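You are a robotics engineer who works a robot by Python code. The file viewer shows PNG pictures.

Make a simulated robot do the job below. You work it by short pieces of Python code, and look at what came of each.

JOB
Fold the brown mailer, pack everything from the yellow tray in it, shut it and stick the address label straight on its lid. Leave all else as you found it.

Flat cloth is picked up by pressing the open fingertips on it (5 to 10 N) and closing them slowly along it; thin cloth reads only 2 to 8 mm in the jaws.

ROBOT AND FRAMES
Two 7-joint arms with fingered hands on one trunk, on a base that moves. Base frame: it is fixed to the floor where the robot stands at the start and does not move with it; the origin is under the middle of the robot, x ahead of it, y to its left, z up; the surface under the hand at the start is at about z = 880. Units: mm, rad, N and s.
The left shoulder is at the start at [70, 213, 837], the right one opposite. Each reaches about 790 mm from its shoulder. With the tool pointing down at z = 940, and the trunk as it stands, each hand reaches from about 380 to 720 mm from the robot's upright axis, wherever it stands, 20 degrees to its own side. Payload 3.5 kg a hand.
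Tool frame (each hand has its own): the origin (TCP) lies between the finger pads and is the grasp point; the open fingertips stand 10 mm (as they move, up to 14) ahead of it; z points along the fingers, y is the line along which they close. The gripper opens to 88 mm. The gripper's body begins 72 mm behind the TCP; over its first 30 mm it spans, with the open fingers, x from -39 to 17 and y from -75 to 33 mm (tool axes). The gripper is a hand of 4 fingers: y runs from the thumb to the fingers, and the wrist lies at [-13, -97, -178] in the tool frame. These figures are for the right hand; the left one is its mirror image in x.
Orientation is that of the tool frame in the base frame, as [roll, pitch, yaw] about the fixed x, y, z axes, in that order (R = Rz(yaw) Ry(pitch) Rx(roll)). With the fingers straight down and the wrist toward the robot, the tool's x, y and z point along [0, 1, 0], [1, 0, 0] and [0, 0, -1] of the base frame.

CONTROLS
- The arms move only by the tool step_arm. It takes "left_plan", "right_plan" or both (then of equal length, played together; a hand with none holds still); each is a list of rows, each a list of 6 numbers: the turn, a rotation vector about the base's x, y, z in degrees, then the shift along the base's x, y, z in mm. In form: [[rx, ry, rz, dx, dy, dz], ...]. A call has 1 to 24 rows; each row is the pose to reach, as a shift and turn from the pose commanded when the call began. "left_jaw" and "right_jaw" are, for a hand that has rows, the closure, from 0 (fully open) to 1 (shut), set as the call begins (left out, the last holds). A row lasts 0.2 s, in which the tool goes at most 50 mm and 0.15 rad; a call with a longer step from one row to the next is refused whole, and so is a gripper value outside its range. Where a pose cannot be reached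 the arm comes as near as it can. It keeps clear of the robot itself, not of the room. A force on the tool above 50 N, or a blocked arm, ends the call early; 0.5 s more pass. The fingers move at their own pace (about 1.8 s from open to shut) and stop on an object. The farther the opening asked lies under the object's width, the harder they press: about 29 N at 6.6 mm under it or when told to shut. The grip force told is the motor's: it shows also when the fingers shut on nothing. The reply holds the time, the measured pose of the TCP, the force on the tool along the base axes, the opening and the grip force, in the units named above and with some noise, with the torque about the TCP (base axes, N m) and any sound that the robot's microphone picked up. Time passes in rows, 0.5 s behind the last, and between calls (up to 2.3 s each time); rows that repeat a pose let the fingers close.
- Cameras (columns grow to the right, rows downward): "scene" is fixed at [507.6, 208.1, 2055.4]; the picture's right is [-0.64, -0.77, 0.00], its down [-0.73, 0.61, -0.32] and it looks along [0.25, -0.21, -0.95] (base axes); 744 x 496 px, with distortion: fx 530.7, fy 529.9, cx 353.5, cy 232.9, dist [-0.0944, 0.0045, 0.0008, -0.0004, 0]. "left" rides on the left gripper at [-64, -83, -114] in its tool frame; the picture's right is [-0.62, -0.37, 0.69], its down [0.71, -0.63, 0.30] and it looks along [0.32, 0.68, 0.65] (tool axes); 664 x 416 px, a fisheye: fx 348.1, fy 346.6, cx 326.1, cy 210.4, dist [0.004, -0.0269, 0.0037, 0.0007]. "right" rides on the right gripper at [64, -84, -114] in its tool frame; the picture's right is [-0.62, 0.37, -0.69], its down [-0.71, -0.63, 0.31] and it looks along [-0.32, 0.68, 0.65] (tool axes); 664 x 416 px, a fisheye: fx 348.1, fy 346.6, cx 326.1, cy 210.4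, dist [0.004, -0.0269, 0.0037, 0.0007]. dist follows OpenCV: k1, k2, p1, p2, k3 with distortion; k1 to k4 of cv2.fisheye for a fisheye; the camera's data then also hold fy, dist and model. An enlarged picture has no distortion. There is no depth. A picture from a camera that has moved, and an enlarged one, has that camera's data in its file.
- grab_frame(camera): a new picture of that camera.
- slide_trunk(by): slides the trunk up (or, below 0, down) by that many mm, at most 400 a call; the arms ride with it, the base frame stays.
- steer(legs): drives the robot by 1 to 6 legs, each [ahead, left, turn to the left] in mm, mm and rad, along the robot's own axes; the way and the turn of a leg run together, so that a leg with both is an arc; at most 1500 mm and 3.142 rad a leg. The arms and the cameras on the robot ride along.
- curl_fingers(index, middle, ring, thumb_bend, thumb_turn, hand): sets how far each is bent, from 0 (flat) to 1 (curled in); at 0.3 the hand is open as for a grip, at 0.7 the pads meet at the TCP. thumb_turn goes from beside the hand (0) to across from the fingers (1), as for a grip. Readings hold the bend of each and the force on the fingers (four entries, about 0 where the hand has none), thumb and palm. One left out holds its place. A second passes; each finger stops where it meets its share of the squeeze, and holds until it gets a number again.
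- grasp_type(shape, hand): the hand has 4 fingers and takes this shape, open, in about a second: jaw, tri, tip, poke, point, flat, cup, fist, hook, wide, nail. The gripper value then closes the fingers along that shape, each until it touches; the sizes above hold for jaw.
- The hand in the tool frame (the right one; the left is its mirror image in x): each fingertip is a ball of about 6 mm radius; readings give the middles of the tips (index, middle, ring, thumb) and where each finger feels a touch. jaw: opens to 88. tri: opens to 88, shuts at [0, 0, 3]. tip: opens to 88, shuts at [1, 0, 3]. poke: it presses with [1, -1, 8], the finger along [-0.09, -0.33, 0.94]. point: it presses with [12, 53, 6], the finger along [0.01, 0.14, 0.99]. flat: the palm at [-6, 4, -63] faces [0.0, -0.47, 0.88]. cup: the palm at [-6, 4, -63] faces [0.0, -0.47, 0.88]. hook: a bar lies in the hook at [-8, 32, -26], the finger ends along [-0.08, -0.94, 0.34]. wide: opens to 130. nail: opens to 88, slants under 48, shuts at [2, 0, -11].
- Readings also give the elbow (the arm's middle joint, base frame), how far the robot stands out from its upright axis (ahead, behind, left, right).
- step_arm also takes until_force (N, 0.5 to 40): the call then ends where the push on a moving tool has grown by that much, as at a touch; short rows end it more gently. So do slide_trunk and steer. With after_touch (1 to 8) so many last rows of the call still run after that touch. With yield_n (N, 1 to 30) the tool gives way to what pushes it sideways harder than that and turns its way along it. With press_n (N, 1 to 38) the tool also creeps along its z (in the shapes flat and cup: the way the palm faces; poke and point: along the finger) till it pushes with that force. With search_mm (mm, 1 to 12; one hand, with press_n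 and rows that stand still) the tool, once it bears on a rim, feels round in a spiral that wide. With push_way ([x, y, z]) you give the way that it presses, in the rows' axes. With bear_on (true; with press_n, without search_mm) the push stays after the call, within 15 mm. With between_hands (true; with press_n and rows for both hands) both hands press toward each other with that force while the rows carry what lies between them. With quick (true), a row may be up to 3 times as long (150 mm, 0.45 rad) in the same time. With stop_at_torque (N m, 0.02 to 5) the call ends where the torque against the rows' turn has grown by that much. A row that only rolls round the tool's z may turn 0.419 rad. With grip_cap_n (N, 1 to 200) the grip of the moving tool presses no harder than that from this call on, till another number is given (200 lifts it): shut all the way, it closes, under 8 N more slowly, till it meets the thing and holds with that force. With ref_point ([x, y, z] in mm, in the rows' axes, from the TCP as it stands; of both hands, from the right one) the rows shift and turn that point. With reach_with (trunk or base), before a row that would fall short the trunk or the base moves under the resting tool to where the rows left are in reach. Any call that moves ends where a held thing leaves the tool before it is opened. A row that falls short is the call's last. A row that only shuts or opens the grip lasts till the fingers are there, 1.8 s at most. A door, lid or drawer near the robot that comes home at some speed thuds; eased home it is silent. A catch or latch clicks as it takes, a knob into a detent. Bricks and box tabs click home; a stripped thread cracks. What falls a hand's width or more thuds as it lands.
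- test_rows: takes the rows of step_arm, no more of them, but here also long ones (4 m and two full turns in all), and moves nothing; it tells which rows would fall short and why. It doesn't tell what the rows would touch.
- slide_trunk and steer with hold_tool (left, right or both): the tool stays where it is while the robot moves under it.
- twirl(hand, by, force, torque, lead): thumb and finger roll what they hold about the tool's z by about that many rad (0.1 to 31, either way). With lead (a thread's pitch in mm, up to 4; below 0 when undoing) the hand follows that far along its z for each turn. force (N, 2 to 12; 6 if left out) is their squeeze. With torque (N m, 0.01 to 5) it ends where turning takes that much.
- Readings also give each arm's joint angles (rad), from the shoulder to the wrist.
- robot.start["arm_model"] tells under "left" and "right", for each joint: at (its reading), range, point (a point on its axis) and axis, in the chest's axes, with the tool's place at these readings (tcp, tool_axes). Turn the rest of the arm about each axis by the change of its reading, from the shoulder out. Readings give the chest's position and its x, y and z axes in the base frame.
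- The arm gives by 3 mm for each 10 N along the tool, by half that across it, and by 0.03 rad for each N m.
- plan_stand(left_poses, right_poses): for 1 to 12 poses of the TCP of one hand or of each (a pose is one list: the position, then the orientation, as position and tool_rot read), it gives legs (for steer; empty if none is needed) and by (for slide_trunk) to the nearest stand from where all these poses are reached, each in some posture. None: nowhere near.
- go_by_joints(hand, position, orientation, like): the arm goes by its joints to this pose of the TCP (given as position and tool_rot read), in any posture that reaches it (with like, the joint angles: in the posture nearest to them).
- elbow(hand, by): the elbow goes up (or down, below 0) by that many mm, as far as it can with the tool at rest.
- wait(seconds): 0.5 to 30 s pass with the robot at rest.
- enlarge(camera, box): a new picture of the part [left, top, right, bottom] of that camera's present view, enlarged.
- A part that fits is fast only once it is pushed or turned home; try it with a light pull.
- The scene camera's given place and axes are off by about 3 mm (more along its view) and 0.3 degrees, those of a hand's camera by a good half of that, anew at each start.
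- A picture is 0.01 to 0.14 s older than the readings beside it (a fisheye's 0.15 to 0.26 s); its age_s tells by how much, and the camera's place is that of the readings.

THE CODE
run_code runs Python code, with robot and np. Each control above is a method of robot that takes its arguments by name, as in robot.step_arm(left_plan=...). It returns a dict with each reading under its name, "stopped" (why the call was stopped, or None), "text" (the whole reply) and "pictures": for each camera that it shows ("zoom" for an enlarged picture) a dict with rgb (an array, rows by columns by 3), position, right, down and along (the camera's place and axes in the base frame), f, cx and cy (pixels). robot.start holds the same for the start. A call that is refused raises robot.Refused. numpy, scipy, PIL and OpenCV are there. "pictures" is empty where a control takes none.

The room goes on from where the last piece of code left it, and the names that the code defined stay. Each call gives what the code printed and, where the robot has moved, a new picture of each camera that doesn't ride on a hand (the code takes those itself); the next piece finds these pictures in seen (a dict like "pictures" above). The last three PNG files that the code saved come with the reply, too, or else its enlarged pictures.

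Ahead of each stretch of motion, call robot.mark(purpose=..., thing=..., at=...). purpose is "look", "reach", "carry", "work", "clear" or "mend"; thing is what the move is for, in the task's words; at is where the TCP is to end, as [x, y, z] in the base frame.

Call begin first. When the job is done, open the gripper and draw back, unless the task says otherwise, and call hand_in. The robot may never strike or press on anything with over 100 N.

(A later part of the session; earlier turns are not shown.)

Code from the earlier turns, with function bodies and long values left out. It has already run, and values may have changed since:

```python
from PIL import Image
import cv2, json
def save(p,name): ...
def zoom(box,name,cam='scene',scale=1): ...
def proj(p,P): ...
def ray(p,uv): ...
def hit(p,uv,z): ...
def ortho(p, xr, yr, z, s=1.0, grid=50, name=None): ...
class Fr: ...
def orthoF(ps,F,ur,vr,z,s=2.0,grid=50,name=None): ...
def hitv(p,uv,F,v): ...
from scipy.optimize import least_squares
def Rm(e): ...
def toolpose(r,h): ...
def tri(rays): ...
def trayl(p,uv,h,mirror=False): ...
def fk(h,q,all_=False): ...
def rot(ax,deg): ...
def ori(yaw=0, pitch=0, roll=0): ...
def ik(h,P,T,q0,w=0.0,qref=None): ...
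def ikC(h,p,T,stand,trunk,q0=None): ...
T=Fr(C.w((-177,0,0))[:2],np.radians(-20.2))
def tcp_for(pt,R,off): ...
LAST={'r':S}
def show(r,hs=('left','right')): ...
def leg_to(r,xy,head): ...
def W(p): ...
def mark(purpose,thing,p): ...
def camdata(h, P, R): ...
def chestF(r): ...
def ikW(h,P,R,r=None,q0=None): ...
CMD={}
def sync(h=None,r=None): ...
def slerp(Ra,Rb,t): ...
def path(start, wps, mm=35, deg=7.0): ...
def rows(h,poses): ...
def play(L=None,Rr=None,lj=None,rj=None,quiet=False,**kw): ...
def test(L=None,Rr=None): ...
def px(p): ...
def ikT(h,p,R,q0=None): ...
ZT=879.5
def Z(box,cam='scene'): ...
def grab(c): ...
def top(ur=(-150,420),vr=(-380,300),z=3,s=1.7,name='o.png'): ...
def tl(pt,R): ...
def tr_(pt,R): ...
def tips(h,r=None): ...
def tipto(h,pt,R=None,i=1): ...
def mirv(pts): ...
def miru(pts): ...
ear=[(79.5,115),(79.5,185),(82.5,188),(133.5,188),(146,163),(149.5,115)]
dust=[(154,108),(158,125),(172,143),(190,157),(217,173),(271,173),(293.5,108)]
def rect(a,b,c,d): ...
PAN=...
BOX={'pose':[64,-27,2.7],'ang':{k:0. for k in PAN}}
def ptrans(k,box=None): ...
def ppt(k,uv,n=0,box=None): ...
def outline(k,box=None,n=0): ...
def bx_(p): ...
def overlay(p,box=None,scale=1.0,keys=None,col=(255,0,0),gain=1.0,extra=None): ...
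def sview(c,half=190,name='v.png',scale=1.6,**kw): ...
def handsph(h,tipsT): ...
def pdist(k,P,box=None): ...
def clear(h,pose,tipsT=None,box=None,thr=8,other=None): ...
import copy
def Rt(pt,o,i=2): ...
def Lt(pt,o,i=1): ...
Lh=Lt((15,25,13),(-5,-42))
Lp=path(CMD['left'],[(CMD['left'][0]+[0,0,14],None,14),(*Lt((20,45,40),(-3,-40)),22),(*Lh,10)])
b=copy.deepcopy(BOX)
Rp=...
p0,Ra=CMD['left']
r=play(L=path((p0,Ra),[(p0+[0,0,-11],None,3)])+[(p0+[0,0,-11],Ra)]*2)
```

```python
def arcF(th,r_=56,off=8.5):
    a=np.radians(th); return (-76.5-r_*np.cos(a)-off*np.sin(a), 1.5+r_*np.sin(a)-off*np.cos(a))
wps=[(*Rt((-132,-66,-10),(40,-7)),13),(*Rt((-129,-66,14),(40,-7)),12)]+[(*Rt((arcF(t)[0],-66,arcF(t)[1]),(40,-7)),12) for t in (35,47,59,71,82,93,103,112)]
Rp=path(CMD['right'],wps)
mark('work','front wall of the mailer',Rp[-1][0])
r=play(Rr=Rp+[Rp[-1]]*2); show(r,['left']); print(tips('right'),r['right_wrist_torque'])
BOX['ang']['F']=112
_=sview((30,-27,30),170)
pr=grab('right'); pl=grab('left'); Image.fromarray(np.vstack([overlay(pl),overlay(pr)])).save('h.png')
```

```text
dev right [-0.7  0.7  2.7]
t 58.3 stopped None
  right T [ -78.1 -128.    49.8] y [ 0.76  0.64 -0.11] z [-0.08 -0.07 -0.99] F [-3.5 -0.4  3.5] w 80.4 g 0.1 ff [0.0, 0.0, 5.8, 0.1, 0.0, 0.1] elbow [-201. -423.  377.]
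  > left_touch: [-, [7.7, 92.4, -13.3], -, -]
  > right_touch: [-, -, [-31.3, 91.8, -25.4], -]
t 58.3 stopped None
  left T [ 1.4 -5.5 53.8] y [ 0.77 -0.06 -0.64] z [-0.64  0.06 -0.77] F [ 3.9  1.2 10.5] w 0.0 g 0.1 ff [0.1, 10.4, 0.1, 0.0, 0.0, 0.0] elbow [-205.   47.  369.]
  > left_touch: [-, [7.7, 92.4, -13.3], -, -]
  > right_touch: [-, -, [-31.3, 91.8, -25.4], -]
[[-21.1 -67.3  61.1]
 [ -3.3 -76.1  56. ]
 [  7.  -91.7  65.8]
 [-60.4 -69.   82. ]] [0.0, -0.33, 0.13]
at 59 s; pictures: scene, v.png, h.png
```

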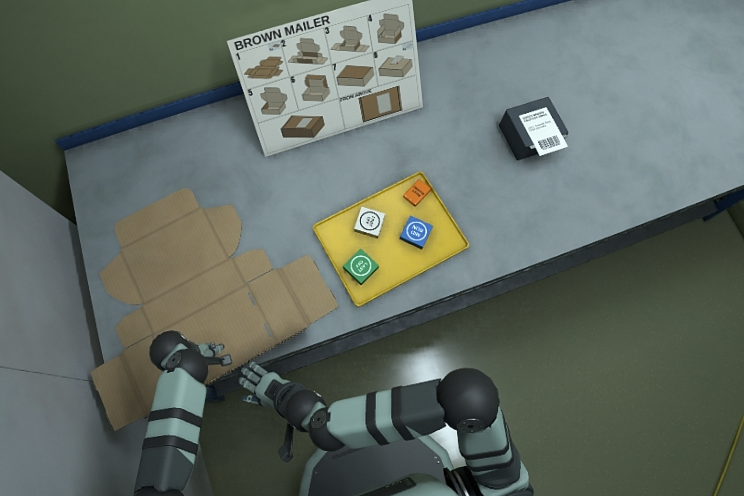

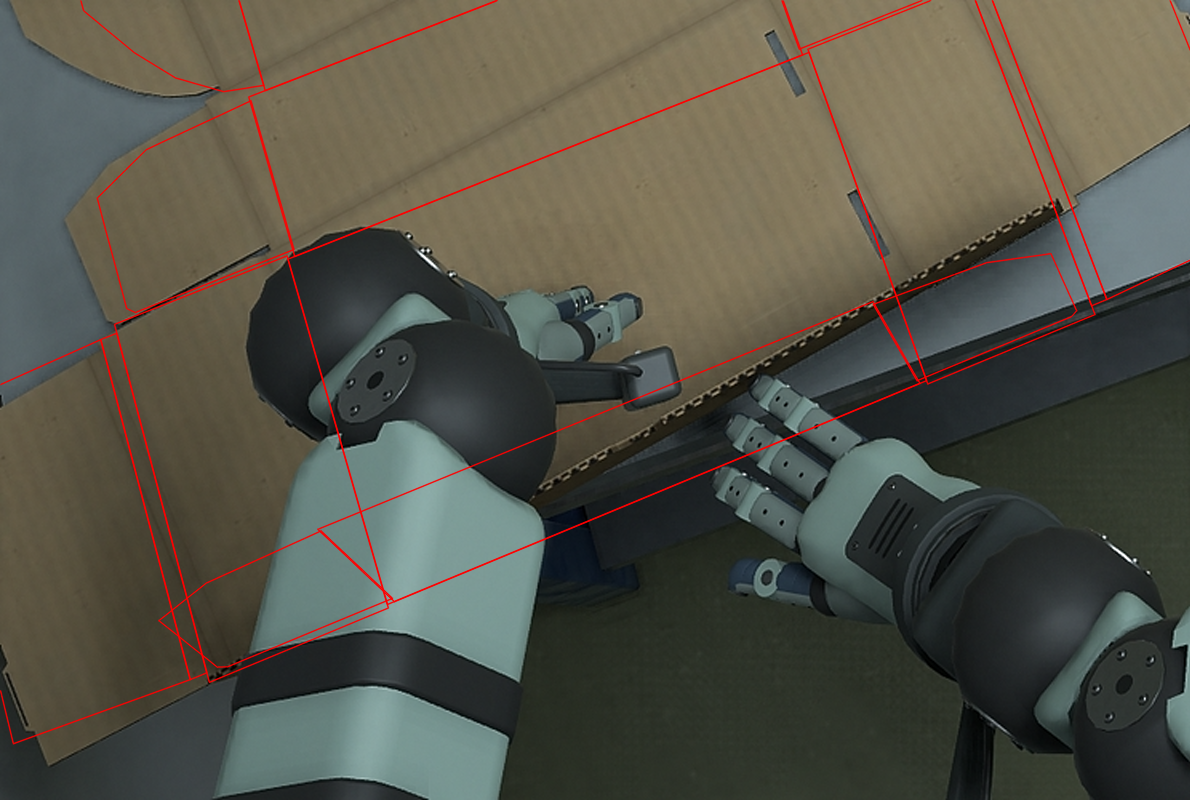

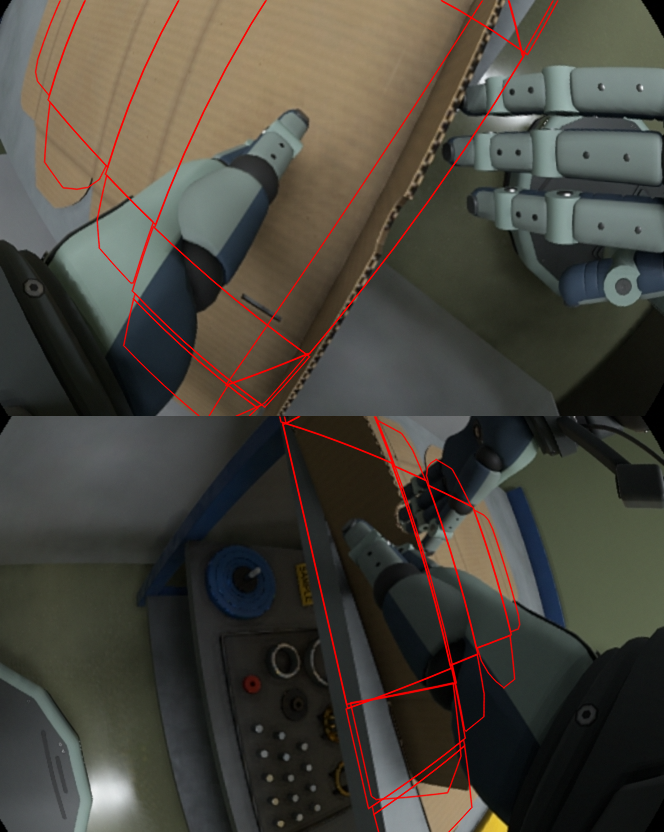

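```python
_=top(ur=(-120,330),vr=(-380,300))
```

```text
at 59 s; pictures: o.png
```

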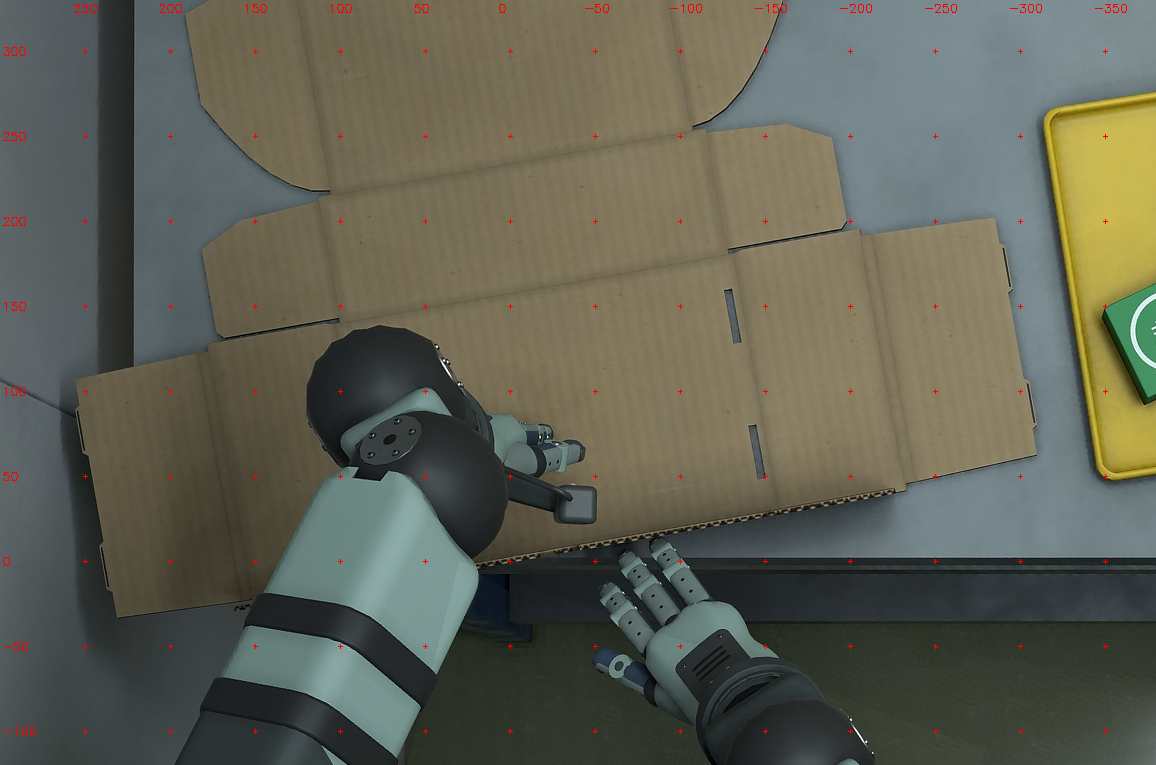

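```python
BOX['pose']=[85.7,-27.5,10.2]
p0,Ra=CMD['right']
Rp=path((p0,Ra),[(p0+[-22,-10,2],None,8),(p0+[-50,-45,6],ori(45,-7),18),(p0+[-45,-110,25],ori(55,-7),25)])
mark('clear','front wall of the mailer',Rp[-1][0])
r=play(Rr=Rp); show(r,['left'])
BOX['ang']['F']=60
ps=sview((30,-27,30),170)
pr=grab('right'); pl=grab('left'); Image.fromarray(np.vstack([overlay(pl),overlay(pr)])).save('h.png')
```

```text
t 61.9 stopped None
  right T [-122.8 -240.3   73.9] y [ 0.57  0.81 -0.12] z [-0.06 -0.1  -0.99] F [0.4 0.3 0.4] w 80.4 g 0.1 ff [0.0, 0.0, 0.0, 0.0, 0.0, 0.1] elbow [-223. -558.  378.]
  > left_touch: [-, [8.2, 91.1, -13.5], -, -]
t 61.9 stopped None
  left T [-0.3 -5.4 53.1] y [ 0.76 -0.06 -0.65] z [-0.65  0.06 -0.76] F [ 0.4  1.  10.5] w 0.0 g 0.0 ff [0.0, 10.0, 0.1, 0.1, 0.0, 0.0] elbow [-205.   44.  369.]
  > left_touch: [-, [8.2, 91.1, -13.5], -, -]
at 62 s; pictures: scene, v.png, h.png
```

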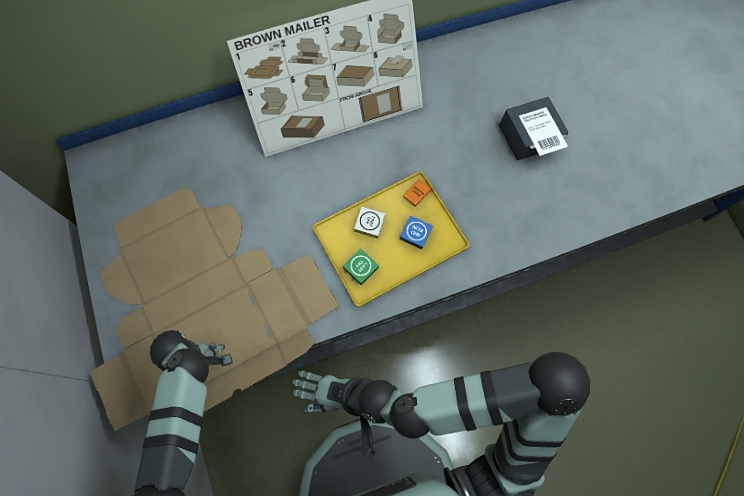

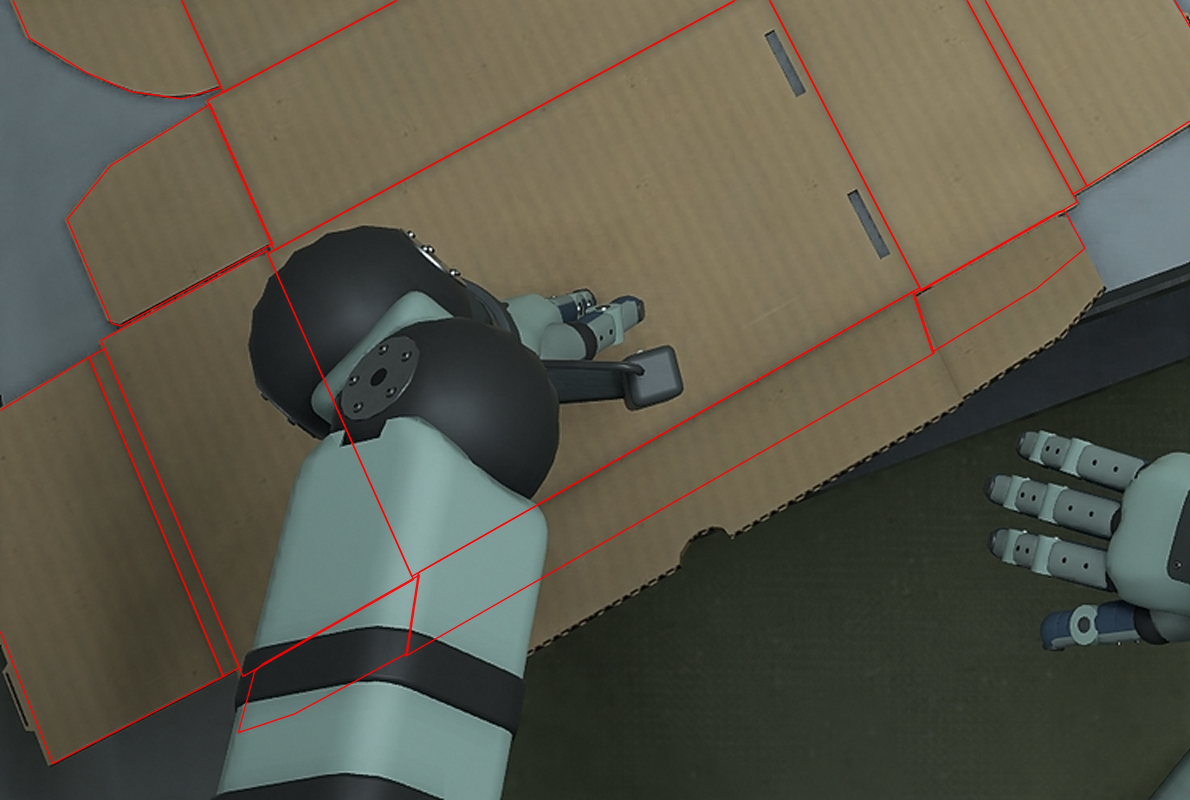

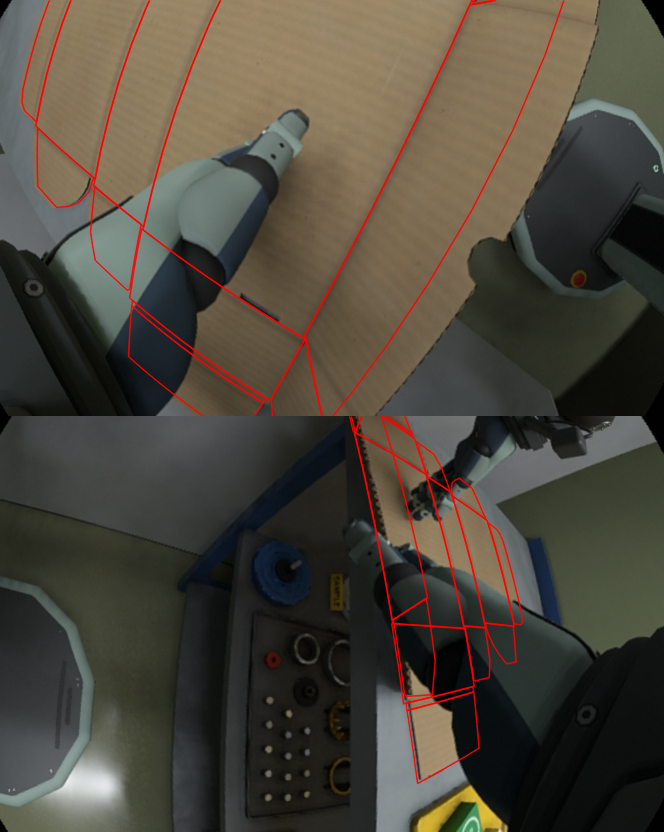

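```python
def fit(obs,keys,pose=False,box=None,verbose=True):
    # obs: (picture, panel, flat point, pixel)
    box=box or BOX; b=copy.deepcopy(box)
    def setx(x):
        for i,k in enumerate(keys): b['ang'][k]=float(x[i])
        if pose: b['pose']=[float(a) for a in x[len(keys):]]
    def f(x):
        setx(x); return np.concatenate([(proj(p,W(ppt(k,q,0,b)))-np.array(uv))*np.linalg.norm(W(ppt(k,q,0,b))-p['position'])/p['f'] for p,k,q,uv in obs])
    s=least_squares(f,[b['ang'][k] for k in keys]+(list(b['pose']) if pose else [])); setx(s.x)
    if verbose: print({k:round(b['ang'][k],1) for k in keys},np.round(b['pose'],1),'res mm',s.fun.round(1))
    box.update(b); return b
fit([(ps,'F',(-151.5,-115.5),np.array((963,399))/1.6),(ps,'F',(-151.5,-11),np.array((733,537))/1.6),(pl,'F',(-151.5,-11),(510,240)),(pl,'F',(-151.5,11),(472,292))],['F'])
Image.fromarray(overlay(pl,scale=1.6)).save('h.png')
```

```text
{'F': 38.7} [ 85.7 -27.5  10.2] res mm [-0.   1.6 -0.7 -0.2 -3.8 -1.2  1.3 -5.6]
at 62 s; pictures: h.png
```

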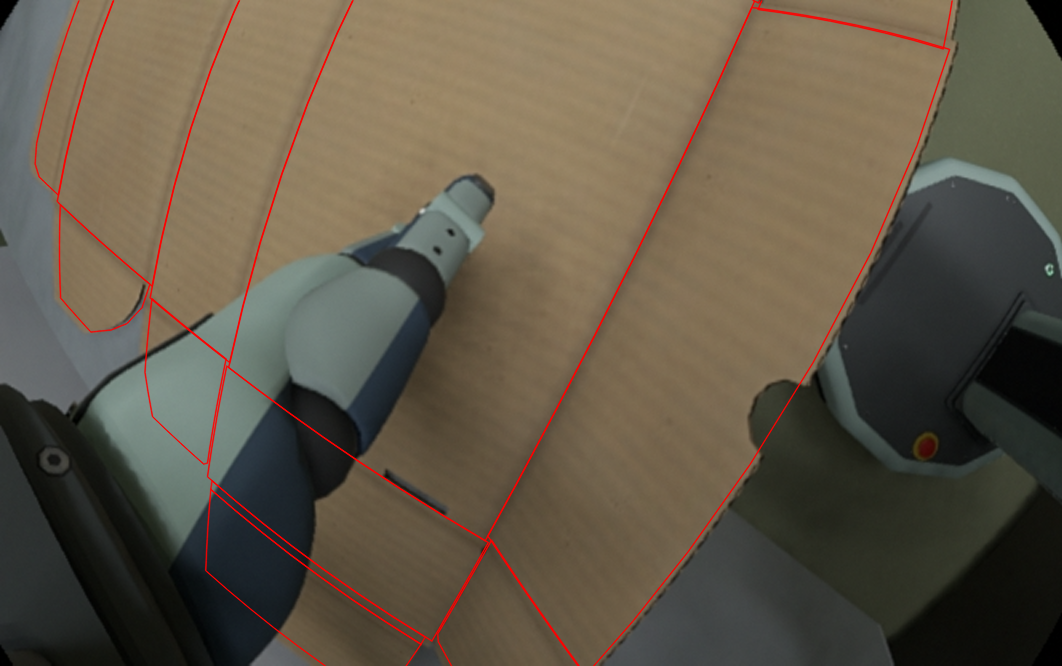

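```python
BOX['ang']['F']=38
def ikS(h,p,R,st,q0=None):
    cp=W((st[0],st[1],0)); cp[2]=1017+(st[3] if len(st)>3 else 0); cR=T.R@rot('z',st[2])
    q0=np.array(LAST['r'][h+'_joint angles']) if q0 is None else q0
    q,e=ik(h,(W(p)-cp)@cR,cR.T@T.R@R,q0); pts=fk(h,q,True)[2]@cR.T+cp
    return q,e,T.l(pts)-[0,0,ZT]
def ob(yaw,pitch=0,roll=0): return ori(yaw+BOX['pose'][2],pitch,roll)
def Rt(pt,o,i=2): return tipto('right',bx_(pt),ob(*o),i)
def Lt(pt,o,i=1): return tipto('left',bx_(pt),ob(*o),i)
def arcB(th,r_=55,off=8.5):
    a=np.radians(th); return (76.5+r_*np.cos(a)+off*np.sin(a), 1.5+r_*np.sin(a)-off*np.cos(a))
poses=[('left',Lt((-138,0,0),(0,-30))),('left',Lt((5,-45,6),(0,-10))),('left',Lt((5,-45,6),(10,-5))),
 ('right',Rt((130,-190,7),(55,0),1)),('right',Rt((130,-100,7),(55,0),1)),('right',Rt((130,-100,7),(70,0),1)),('right',Rt((85,-98,56),(95,0),0)),('right',Rt((40,-98,45),(95,0),0))]
for st in [(-442,-256,0),(-442,-256,15),(-442,-256,25)]:
    print(st)
    for h,(p,R) in poses:
        q,e,pts=ikS(h,p,R,st); print(' ',h,p.round(),round(e,1),q,'elbow',pts[3].round(0),'j5',pts[4].round(0))
```

```text
(-442, -256, 0)
  left [-131.  -75.   31.] 0.0 [ 2.89  0.58  0.67  2.4   0.88 -0.59  0.18] elbow [-290.  105.  381.] j5 [-175.  -63.  289.]
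  left [ 12. -95.   7.] 0.0 [ 2.66  0.34  0.61  2.13  0.77 -0.17  0.15] elbow [-221.   40.  378.] j5 [ -96. -100.  257.]
  left [  18. -110.   -1.] 0.0 [ 2.62  0.21  0.65  2.14  0.84 -0.1   0.43] elbow [-210.    2.  381.] j5 [-104. -138.  242.]
  right [ 202. -269.   -9.] 0.0 [ 1.97  0.07  0.71  0.86  0.19 -0.82 -1.18] elbow [ -93. -470.  233.] j5 [ 109. -384.  196.]
  right [ 186. -180.   -9.] 0.0 [ 1.95 -0.13  0.73  0.77  0.2  -0.78 -1.05] elbow [ -96. -412.  225.] j5 [  95. -302.  194.]
  right [ 208. -190.   -9.] 10.3 [ 1.7  -0.25  0.62  0.2  -0.   -1.2  -1.16] elbow [ -92. -380.  153.] j5 [ 122. -316.  169.]
  right [ 217. -185.   35.] 49.7 [ 1.77 -0.23  0.7   0.2  -0.   -1.37 -1.5 ] elbow [ -93. -382.  173.] j5 [ 120. -322.  204.]
  right [ 173. -193.   24.] 17.6 [ 1.76 -0.24  0.7   0.2  -0.   -1.47 -1.48] elbow [ -93. -380.  169.] j5 [ 119. -317.  199.]
(-442, -256, 15)
  left [-131.  -75.   31.] 0.0 [ 2.72  0.31  0.81  2.18  0.73 -0.61  0.1 ] elbow [-319.   70.  393.] j5 [-176.  -66.  288.]
  left [ 12. -95.   7.] 0.0 [ 2.51  0.09  0.79  1.87  0.72 -0.25  0.06] elbow [-249.   23.  364.] j5 [-101. -102.  253.]
  left [  18. -110.   -1.] 0.0 [ 2.5  -0.02  0.82  1.89  0.8  -0.17  0.32] elbow [-241.   -8.  363.] j5 [-108. -139.  239.]
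  right [ 202. -269.   -9.] 0.0 [ 2.15  0.51  0.67  1.3   0.34 -0.6  -1.27] elbow [ -62. -507.  266.] j5 [ 118. -387.  209.]
  right [ 186. -180.   -9.] 0.0 [ 2.11  0.32  0.75  1.25  0.35 -0.53 -1.13] elbow [ -54. -450.  266.] j5 [ 106. -305.  209.]
  right [ 208. -190.   -9.] 0.0 [ 2.01  0.26  0.66  0.95  0.18 -0.86 -1.3 ] elbow [ -44. -429.  241.] j5 [ 145. -318.  198.]
  right [ 217. -185.   35.] 9.5 [ 1.77  0.04  0.65  0.2  -0.   -1.53 -1.48] elbow [ -39. -361.  175.] j5 [ 174. -303.  209.]
  right [ 173. -193.   24.] 0.0 [ 2.03  0.23  0.63  0.86  0.02 -1.21 -1.49] elbow [ -47. -421.  247.] j5 [ 150. -319.  219.]
(-442, -256, 25)
  left [-131.  -75.   31.] 0.0 [ 2.63  0.15  0.92  2.02  0.72 -0.65  0.03] elbow [-335.   53.  386.] j5 [-178.  -70.  286.]
  left [ 12. -95.   7.] 0.0 [ 2.44 -0.08  0.88  1.69  0.69 -0.31 -0.01] elbow [-269.    9.  350.] j5 [-104. -103.  250.]
  left [  18. -110.   -1.] 0.0 [ 2.45 -0.18  0.91  1.7   0.78 -0.22  0.23] elbow [-262.  -19.  348.] j5 [-111. -140.  236.]
  right [ 202. -269.   -9.] 0.0 [ 2.31  0.79  0.58  1.49  0.46 -0.5  -1.34] elbow [ -46. -524.  269.] j5 [ 123. -388.  214.]
  right [ 186. -180.   -9.] 0.0 [ 2.22  0.6   0.69  1.47  0.44 -0.42 -1.17] elbow [ -32. -467.  274.] j5 [ 112. -307.  215.]
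  right [ 208. -190.   -9.] 0.0 [ 2.15  0.55  0.61  1.23  0.29 -0.73 -1.38] elbow [ -23. -448.  262.] j5 [ 150. -318.  206.]
  right [ 217. -185.   35.] 0.0 [ 2.03  0.38  0.54  0.75  0.   -1.31 -1.49] elbow [ -13. -396.  239.] j5 [ 192. -308.  225.]
  right [ 173. -193.   24.] 0.0 [ 2.2   0.49  0.52  1.16  0.13 -1.08 -1.58] elbow [ -29. -438.  277.] j5 [ 154. -318.  230.]
at 62 s; pictures: none, as the robot has not moved
```

```python
p0,Ra=CMD['left']
Lp=path((p0,Ra),[(p0+[0,0,16],None,8),(*Lt((-60,22,62),(0,-36)),25),(*Lt((-119,20,58),(0,-30)),20)])
mark('reach','front wall of the mailer',Lp[-1][0])
r=play(L=Lp)
r=robot.steer(legs=[[0,0,float(np.radians(25))]],hold_tool='both'); show(r); print(r['robot x, y, heading'],T.l(list(r['robot x, y, heading'][:2])+[0]))
r=robot.curl_fingers(thumb_bend=0.9,thumb_turn=1.0,hand='right'); LAST['r']=r; print(r['right_fingertips'],r['right_bend'])
sync()
ps=sview((60,-80,30),260)
pr=grab('right'); pl=grab('left'); Image.fromarray(np.vstack([overlay(pl),overlay(pr)])).save('h.png')
```

```text
dev left [-3.  -1.6  0.3]
t 64.2 stopped None
  left T [-118.7  -53.8   89.7] y [ 0.85  0.15 -0.5 ] z [-0.49 -0.09 -0.86] F [ 0.2 -1.8  0. ] w 0.0 g 0.1 ff [0.1, 0.1, 0.0, 0.1, 0.1, 0.1] elbow [-295.  134.  367.]
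t 66.9 stopped stopped in leg 1: the robot was blocked (the scanner: something stands in the base's way); the commanded pose is now the measured one
  left T [-118.5  -54.8   89.3] y [ 0.85  0.16 -0.5 ] z [-0.5  -0.09 -0.86] F [ 0.3 -0.2 -0.9] w 0.0 g 0.1 ff [0.0, 0.0, 0.1, 0.0, 0.1, 0.1] elbow [-301.  124.  372.]
  right T [-121.8 -239.    73. ] y [ 0.56  0.82 -0.12] z [-0.07 -0.1  -0.99] F [ 0.2 -0.3  0.4] w 80.4 g 0.1 ff [0.0, 0.1, 0.0, 0.1, 0.0, 0.0] elbow [-219. -561.  377.]
[253.7, 312.4, -0.302] [-437.02 -251.88    0.  ]
[[9.6, 81.0, -20.5], [-8.6, 89.4, -16.2], [-27.8, 81.4, -20.3], [36.8, 22.6, -24.0]] [0.0, 0.0, 0.0, 0.88, 0.31]
at 69 s; pictures: scene, v.png, h.png
```

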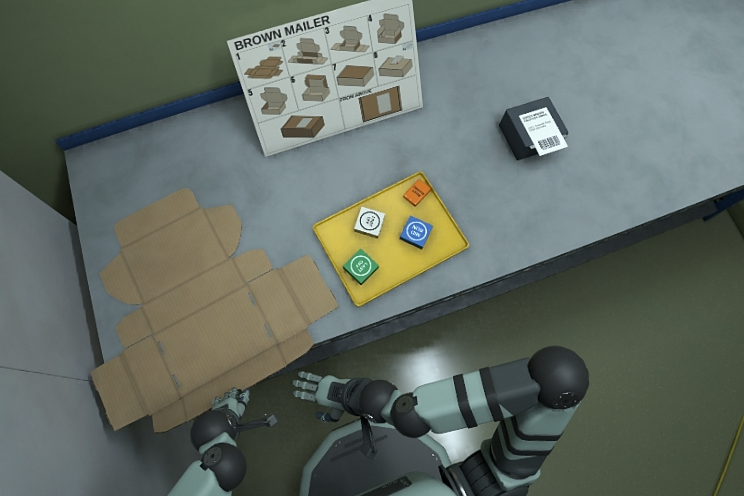

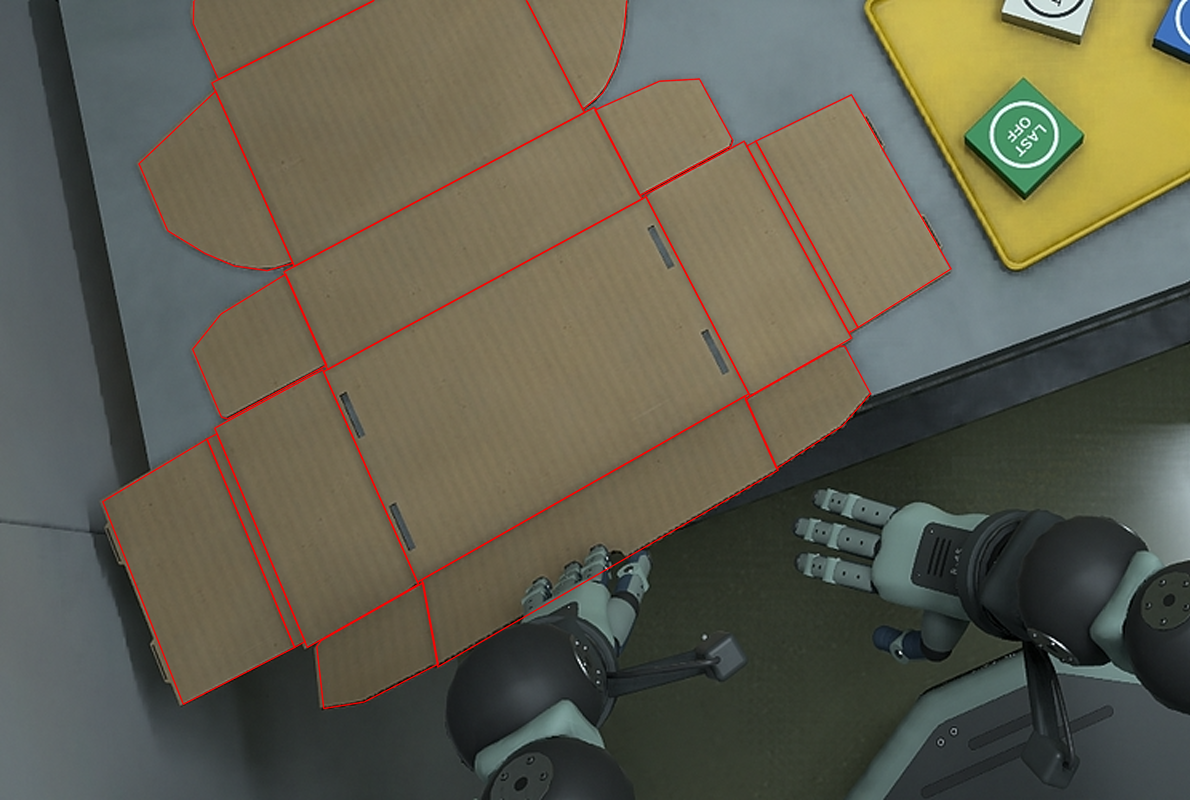

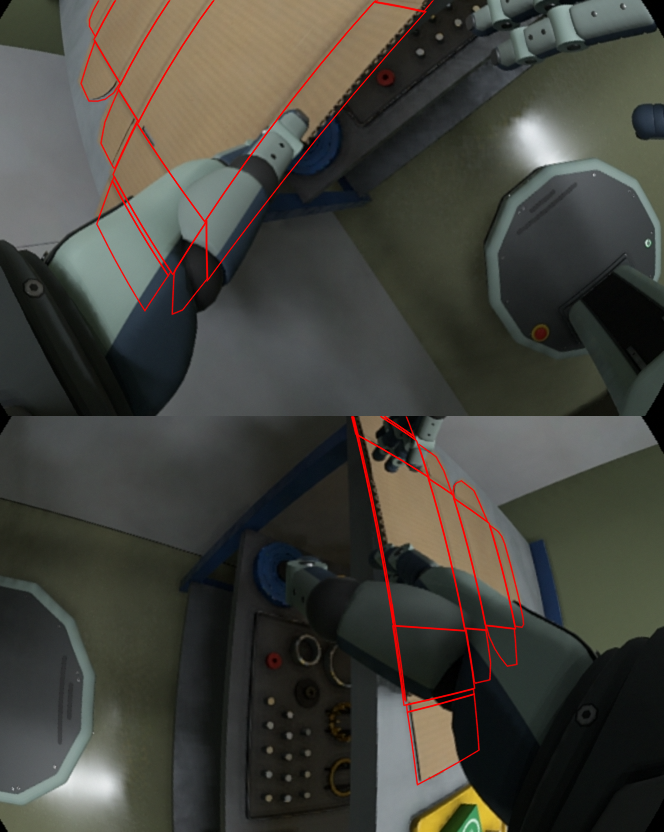

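```python
for h,(p,R) in poses:
    q,e,pts=ikS(h,p,R,(-380,-270,15)); print(' ',h,p.round(),round(e,1),q,'elbow',pts[3].round(0),'j5',pts[4].round(0))
r=LAST['r']
mark('reach','back wall of the mailer',(202,-269,0))
r=robot.steer(legs=[[45,-14,0.],leg_to({'robot x, y, heading':list(T.w((-391.3,-263.6,0))[:2])+[r['robot x, y, heading'][2]]},T.w((-380,-270,0)),T.ang+np.radians(15))],hold_tool='both'); show(r); print(r['robot x, y, heading'],T.l(list(r['robot x, y, heading'][:2])+[0]),r['right_fingertips'],r['right_bend'],r['left_joint angles'],r['right_joint angles'])
sync()
```

```text
left [-131.  -75.   31.] 0.0 [ 2.71  0.54  1.01  2.42  0.94 -0.59  0.17] elbow [-284.  113.  373.] j5 [-175.  -64.  289.]
  left [ 12. -95.   7.] 0.0 [ 2.51  0.29  0.96  2.14  0.91 -0.14  0.12] elbow [-208.   61.  362.] j5 [ -94. -100.  258.]
  left [  18. -110.   -1.] 0.0 [ 2.51  0.16  0.98  2.16  0.98 -0.07  0.41] elbow [-195.   23.  367.] j5 [-102. -139.  244.]
  right [ 202. -269.   -9.] 0.0 [ 2.25  0.61  0.73  1.62  0.43 -0.4  -1.22] elbow [ -17. -551.  282.] j5 [ 129. -395.  216.]
  right [ 186. -180.   -9.] 0.0 [ 2.19  0.39  0.82  1.56  0.42 -0.34 -1.05] elbow [  -4. -485.  286.] j5 [ 117. -311.  216.]
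  right [ 208. -190.   -9.] 0.0 [ 2.13  0.36  0.75  1.35  0.29 -0.62 -1.29] elbow [   4. -475.  272.] j5 [ 156. -324.  209.]
  right [ 217. -185.   35.] 0.0 [ 2.08  0.21  0.65  0.94  0.05 -1.16 -1.47] elbow [   9. -431.  261.] j5 [ 197. -314.  232.]
  right [ 173. -193.   24.] 0.0 [ 2.19  0.32  0.7   1.28  0.16 -0.97 -1.53] elbow [  -3. -467.  287.] j5 [ 160. -324.  233.]
t 71.7 stopped None
  left T [-118.1  -54.9   89.3] y [ 0.85  0.16 -0.51] z [-0.5  -0.09 -0.86] F [0.6 0.7 0. ] w 0.0 g 0.0 ff [0.1, 0.1, 0.0, 0.0, 0.0, 0.1] elbow [-301.  124.  376.]
  right T [-123.7 -238.9   72.4] y [ 0.57  0.81 -0.12] z [-0.07 -0.1  -0.99] F [-1.   0.2  0.4] w 48.7 g 0.0 ff [0.0, 0.0, 0.0, 0.0, 0.1, 0.0] elbow [-163. -561.  394.]
  > cut short: leg 2
[295.6, 281.7, -0.189] [-387.1  -266.22    0.  ] [[9.6, 81.0, -20.5], [-8.6, 89.4, -16.2], [-27.8, 81.4, -20.3], [38.0, 24.1, -25.0]] [0.0, 0.0, 0.0, 0.96, 0.32] [2.89, 0.656, 0.958, 2.316, 1.115, -0.801, -0.002] [2.787, 0.473, 1.323, 2.51, 0.702, -0.337, -0.058]
at 72 s; pictures: scene
```

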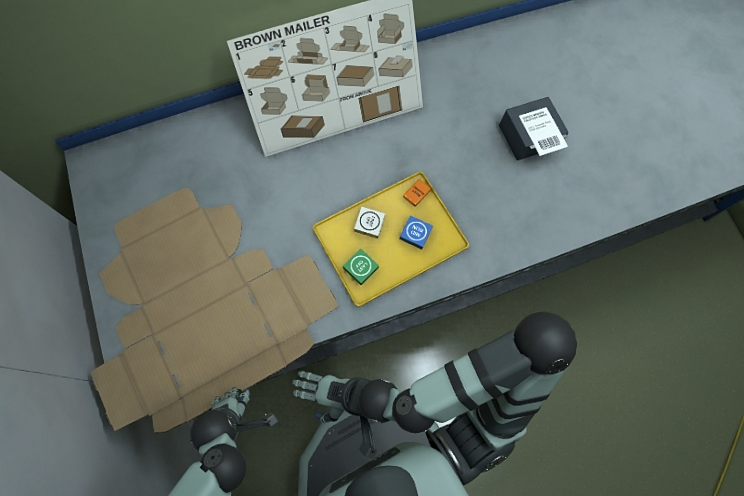

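```python
r=robot.curl_fingers(thumb_bend=0.7,thumb_turn=1.0,hand='right'); LAST['r']=r; print(r['right_fingertips'],r['right_bend'],r['right_finger forces'])
for h,(p,R) in poses:
    q,e,pts=ikT(h,p,R); print(' ',h,p.round(),round(e,1),q,'elbow',pts[3].round(0),'j5',pts[4].round(0))
save(grab('right'),'r.png')
```

```text
[[9.6, 81.0, -20.5], [-8.6, 89.4, -16.2], [-27.8, 81.4, -20.3], [55.3, -3.0, -14.6]] [0.0, 0.0, 0.0, 0.8, 0.28] [0.0, 0.1, 0.0, 0.0, 0.0, 0.0]
  left [-131.  -75.   31.] 0.1 [ 2.68  0.67  1.09  2.47  1.09 -0.6   0.21] elbow [-261.  135.  351.] j5 [-176.  -62.  288.]
  left [ 12. -95.   7.] 0.0 [ 2.55  0.38  0.92  2.21  0.96 -0.13  0.15] elbow [-198.   70.  360.] j5 [ -94. -100.  259.]
  left [  18. -110.   -1.] 0.0 [ 2.53  0.24  0.94  2.22  1.02 -0.06  0.45] elbow [-184.   29.  366.] j5 [-102. -139.  244.]
  right [ 202. -269.   -9.] 0.0 [ 2.21  0.43  0.72  1.49  0.32 -0.48 -1.17] elbow [ -36. -532.  283.] j5 [ 124. -394.  212.]
  right [ 186. -180.   -9.] 0.0 [ 2.17  0.22  0.79  1.41  0.32 -0.43 -1.01] elbow [ -28. -469.  284.] j5 [ 112. -310.  212.]
  right [ 208. -190.   -9.] 0.0 [ 2.09  0.18  0.71  1.18  0.17 -0.72 -1.22] elbow [ -17. -458.  263.] j5 [ 152. -324.  202.]
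  right [ 217. -185.   35.] 0.0 [ 1.95  0.02  0.67  0.63 -0.06 -1.32 -1.38] elbow [  -8. -410.  225.] j5 [ 194. -313.  220.]
  right [ 173. -193.   24.] 0.0 [ 2.12  0.16  0.68  1.1   0.01 -1.07 -1.43] elbow [ -21. -452.  272.] j5 [ 157. -326.  225.]
at 73 s; pictures: scene, r.png
```

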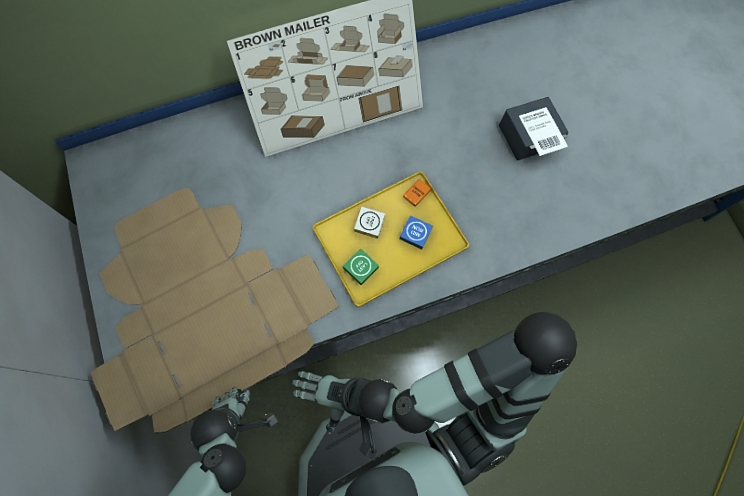

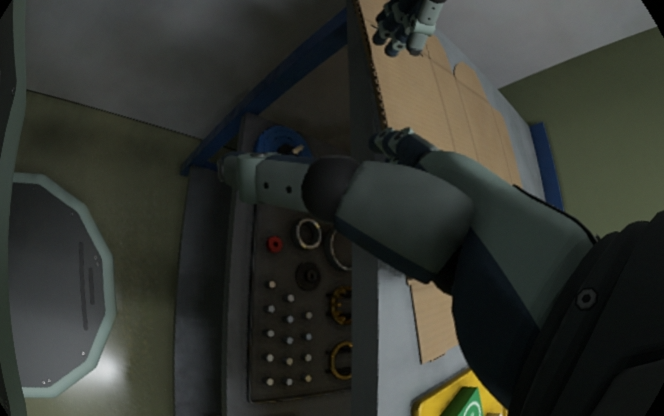

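```python
r=robot.grasp_type(shape='jaw',hand='right'); print(r['right_fingertips'],r['right_bend'])
r=robot.curl_fingers(index=0.0,middle=0.0,ring=0.0,thumb_bend=1.0,hand='right'); LAST['r']=r; print(r['right_fingertips'],r['right_bend'],r['right_finger forces'])
save(grab('right'),'r.png')
```

```text
[[5.4, 50.3, 0.5], [-9.1, 53.1, 3.5], [-23.2, 54.0, -1.4], [2.9, -47.9, 1.1]] [0.31, 0.28, 0.27, 0.21, 0.95]
[[8.2, 66.9, -7.0], [-8.7, 86.1, -14.5], [-27.3, 82.3, -20.3], [11.2, 30.1, -28.2]] [0.14, 0.03, 0.0, 1.0, 0.66] [0.0, 0.1, 0.0, 0.0, 0.0, 0.1]
at 75 s; pictures: scene, r.png
```

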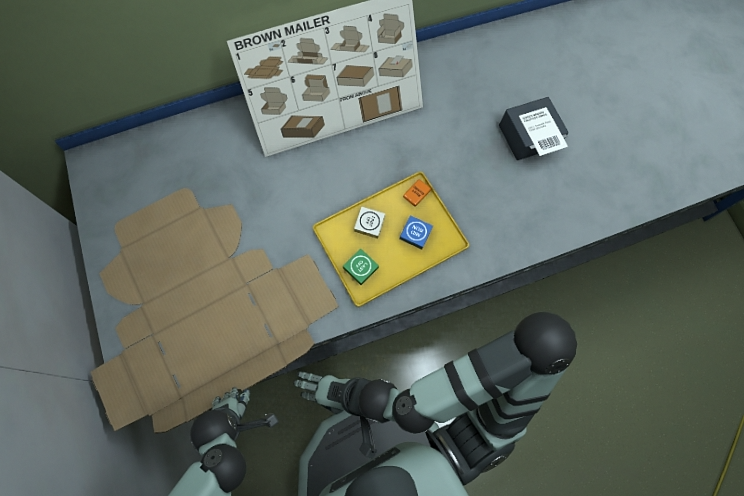

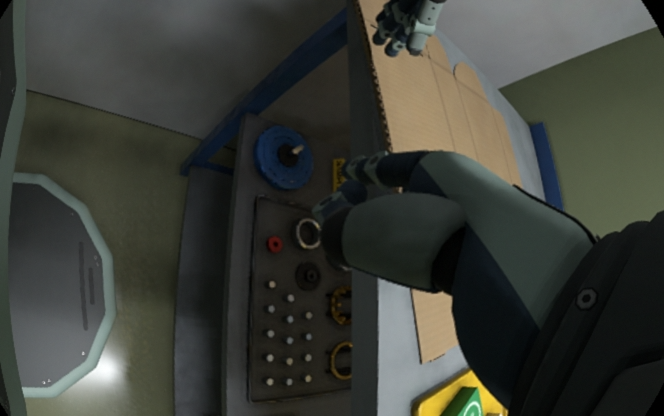

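```python
sync()
def inF(th,r_=60,off=7.5):
    a=np.radians(th); return (-76.5-r_*np.cos(a)+off*np.sin(a), 1.5+r_*np.sin(a)+off*np.cos(a))
Lp=path(CMD['left'],[(*Lt((inF(t)[0],20,inF(t)[1]),(0,-34)),8) for t in (38,30,22,15,8,1,-4,-8)])
Rp=path(CMD['right'],[(*Rt((30,-215,75),(62,-7),1),32),(*Rt((115,-222,35),(76,-5),1),26),(*Rt((125,-212,11),(78,-4),1),10)])
print(len(Lp),len(Rp)); test(Lp,Rp)
for pp in Rp: print(clear('right',pp,thr=8),end=' ')
```

```text
11 17
every row is in reach
left fingertips at the last pose, as now bent (base frame): [[687.0, 367.0, 889.0], [690.0, 386.0, 880.0], [694.0, 404.0, 888.0], [665.0, 346.0, 923.0]]
right fingertips at the last pose, as now bent (base frame): [[886.0, 99.0, 885.0], [909.0, 110.0, 891.0], [924.0, 100.0, 897.0], [870.0, 67.0, 909.0]]
{} {} {} {} {} {} {} {} {} {} {} {} {} {} {} {'table:idx': 5} {'table:idx': -1, 'table:mid': 5}
at 75 s; pictures: scene
```

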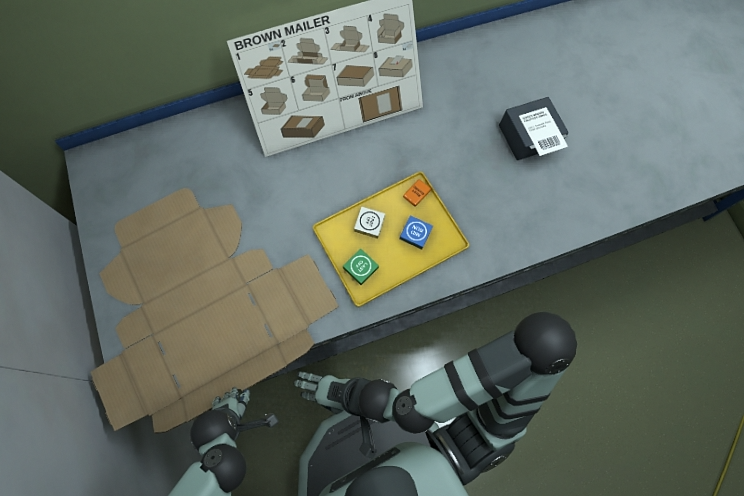

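```python
r=robot.curl_fingers(index=0.0,hand='right'); LAST['r']=r; print(r['right_fingertips'],r['right_bend'])
Rp=path(CMD['right'],[(*Rt((30,-215,75),(62,-7),1),32),(*Rt((115,-222,40),(76,-5),1),26),(*Rt((125,-212,16),(78,-4),1),10)])
Lp=[CMD['left']]*6+Lp
mark('work','front wall of the mailer',Lp[-1][0])
r=play(L=Lp+[Lp[-1]]*2,Rr=Rp); print(tips('left')[1],tips('right'),r['right_fingertips'])
BOX['ang']['F']=5
ps=sview((120,-80,30),260)
pr=grab('right'); pl=grab('left'); Image.fromarray(np.vstack([overlay(pl,keys=[]),overlay(pr,keys=[])])).save('h.png')
```

```text
[[10.2, 81.4, -19.6], [-9.3, 88.4, -15.5], [-26.8, 82.7, -20.2], [8.0, 25.1, -22.2]] [0.0, 0.0, 0.0, 1.0, 0.73]
t 80.5 stopped None
  left T [-126.9  -56.6   37.9] y [ 0.82  0.15 -0.55] z [-0.54 -0.1  -0.84] F [ 1.  -0.4  2.4] w 0.0 g 0.0 ff [0.1, 2.8, 0.0, 0.0, 0.0, 0.0] elbow [-269.  146.  346.]
  right T [ 235.8 -303.5    6. ] y [ 0.03  1.   -0.06] z [-0.01 -0.06 -1.  ] F [-0.5 -0.2 -0.1] w 43.0 g 0.0 ff [0.0, 0.1, 0.0, 0.0, 0.0, 0.1] elbow [ -15. -504.  254.]
  > left_touch: [-, [8.0, 95.0, -16.1], -, -]
[-43.8 -32.4   2.7] [[ 228.5 -220.1   21.5]
 [ 247.9 -214.7   15.9]
 [ 265.3 -220.6   20.9]
 [ 228.3 -278.3   20.5]] [[10.0, 82.0, -20.6], [-9.3, 88.4, -15.5], [-26.8, 82.7, -20.2], [8.3, 24.0, -16.0]]
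at 81 s; pictures: scene, v.png, h.png
```

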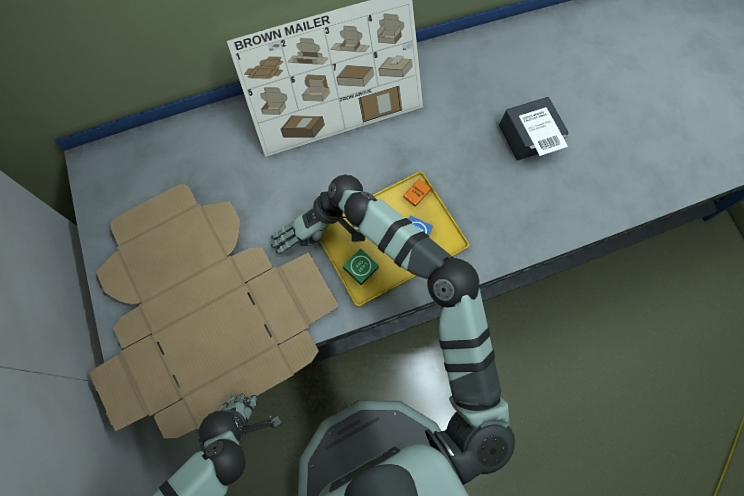

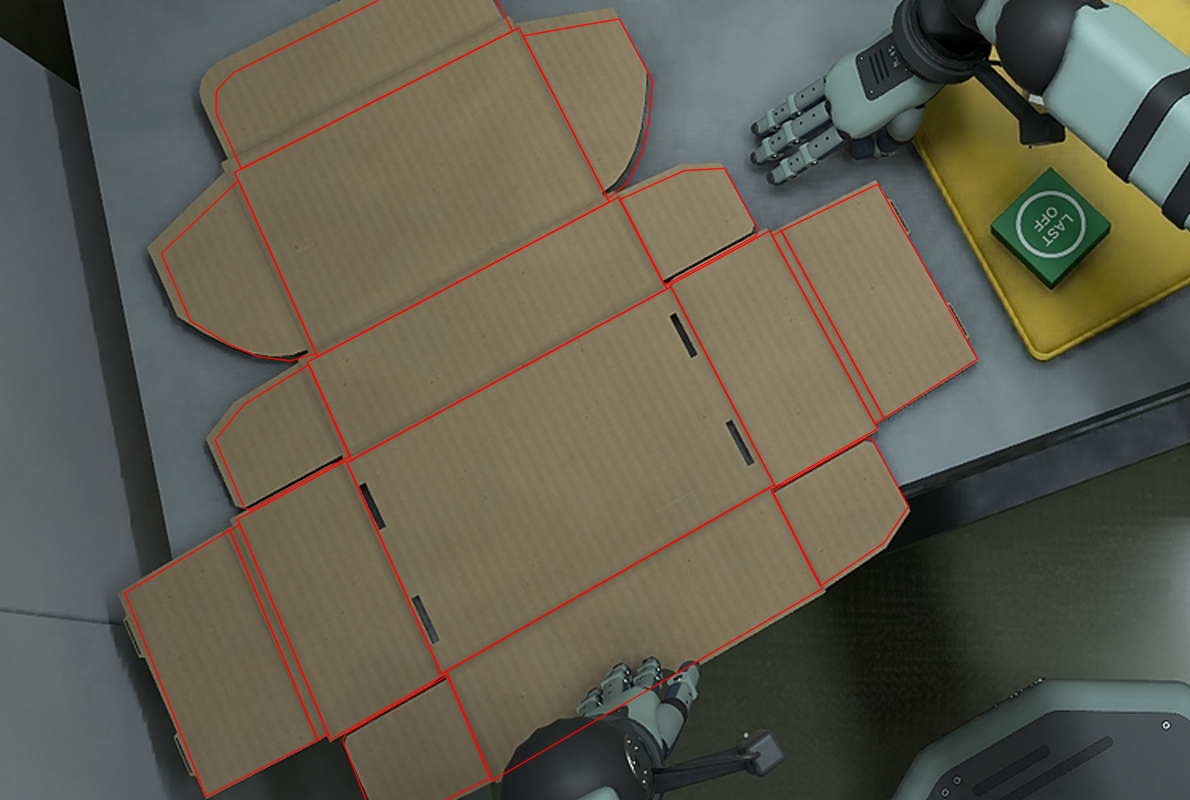

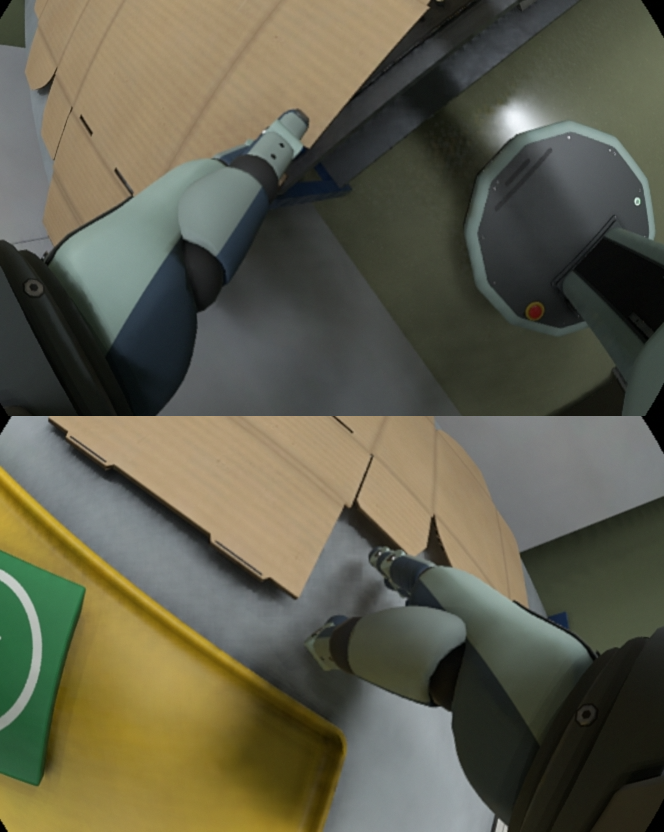

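```python
def triT(obs):
    P,e=tri([(p['position'],ray(p,uv)) for p,uv in obs]); return (T.l(P)-[0,0,ZT]).round(1),np.round(e,1)
def tobox(p): return rot('z',-BOX['pose'][2])@(np.array(p)-[BOX['pose'][0],BOX['pose'][1],0])
for a,b in [((877,181),(298,597-416)),((770,229),(352,504-416)),((724,163),(424,553-416))]:
    t_=triT([(ps,np.array(a)/1.6),(pr,b)]); print(t_,tobox(t_[0]))
zoom([280,40,480,200],'a.png','right',1.4)
```

```text
(array([ 201.1, -285.5,   23.8]), array([2.6, 2.6])) [  67.89 -274.36   23.8 ]
(array([ 193.6, -207. ,   23.6]), array([2.9, 2.9])) [  74.41 -195.77   23.6 ]
(array([ 245.3, -192.8,   35. ]), array([3.4, 3.4])) [ 127.81 -190.95   35.  ]
at 81 s; pictures: a.png
```

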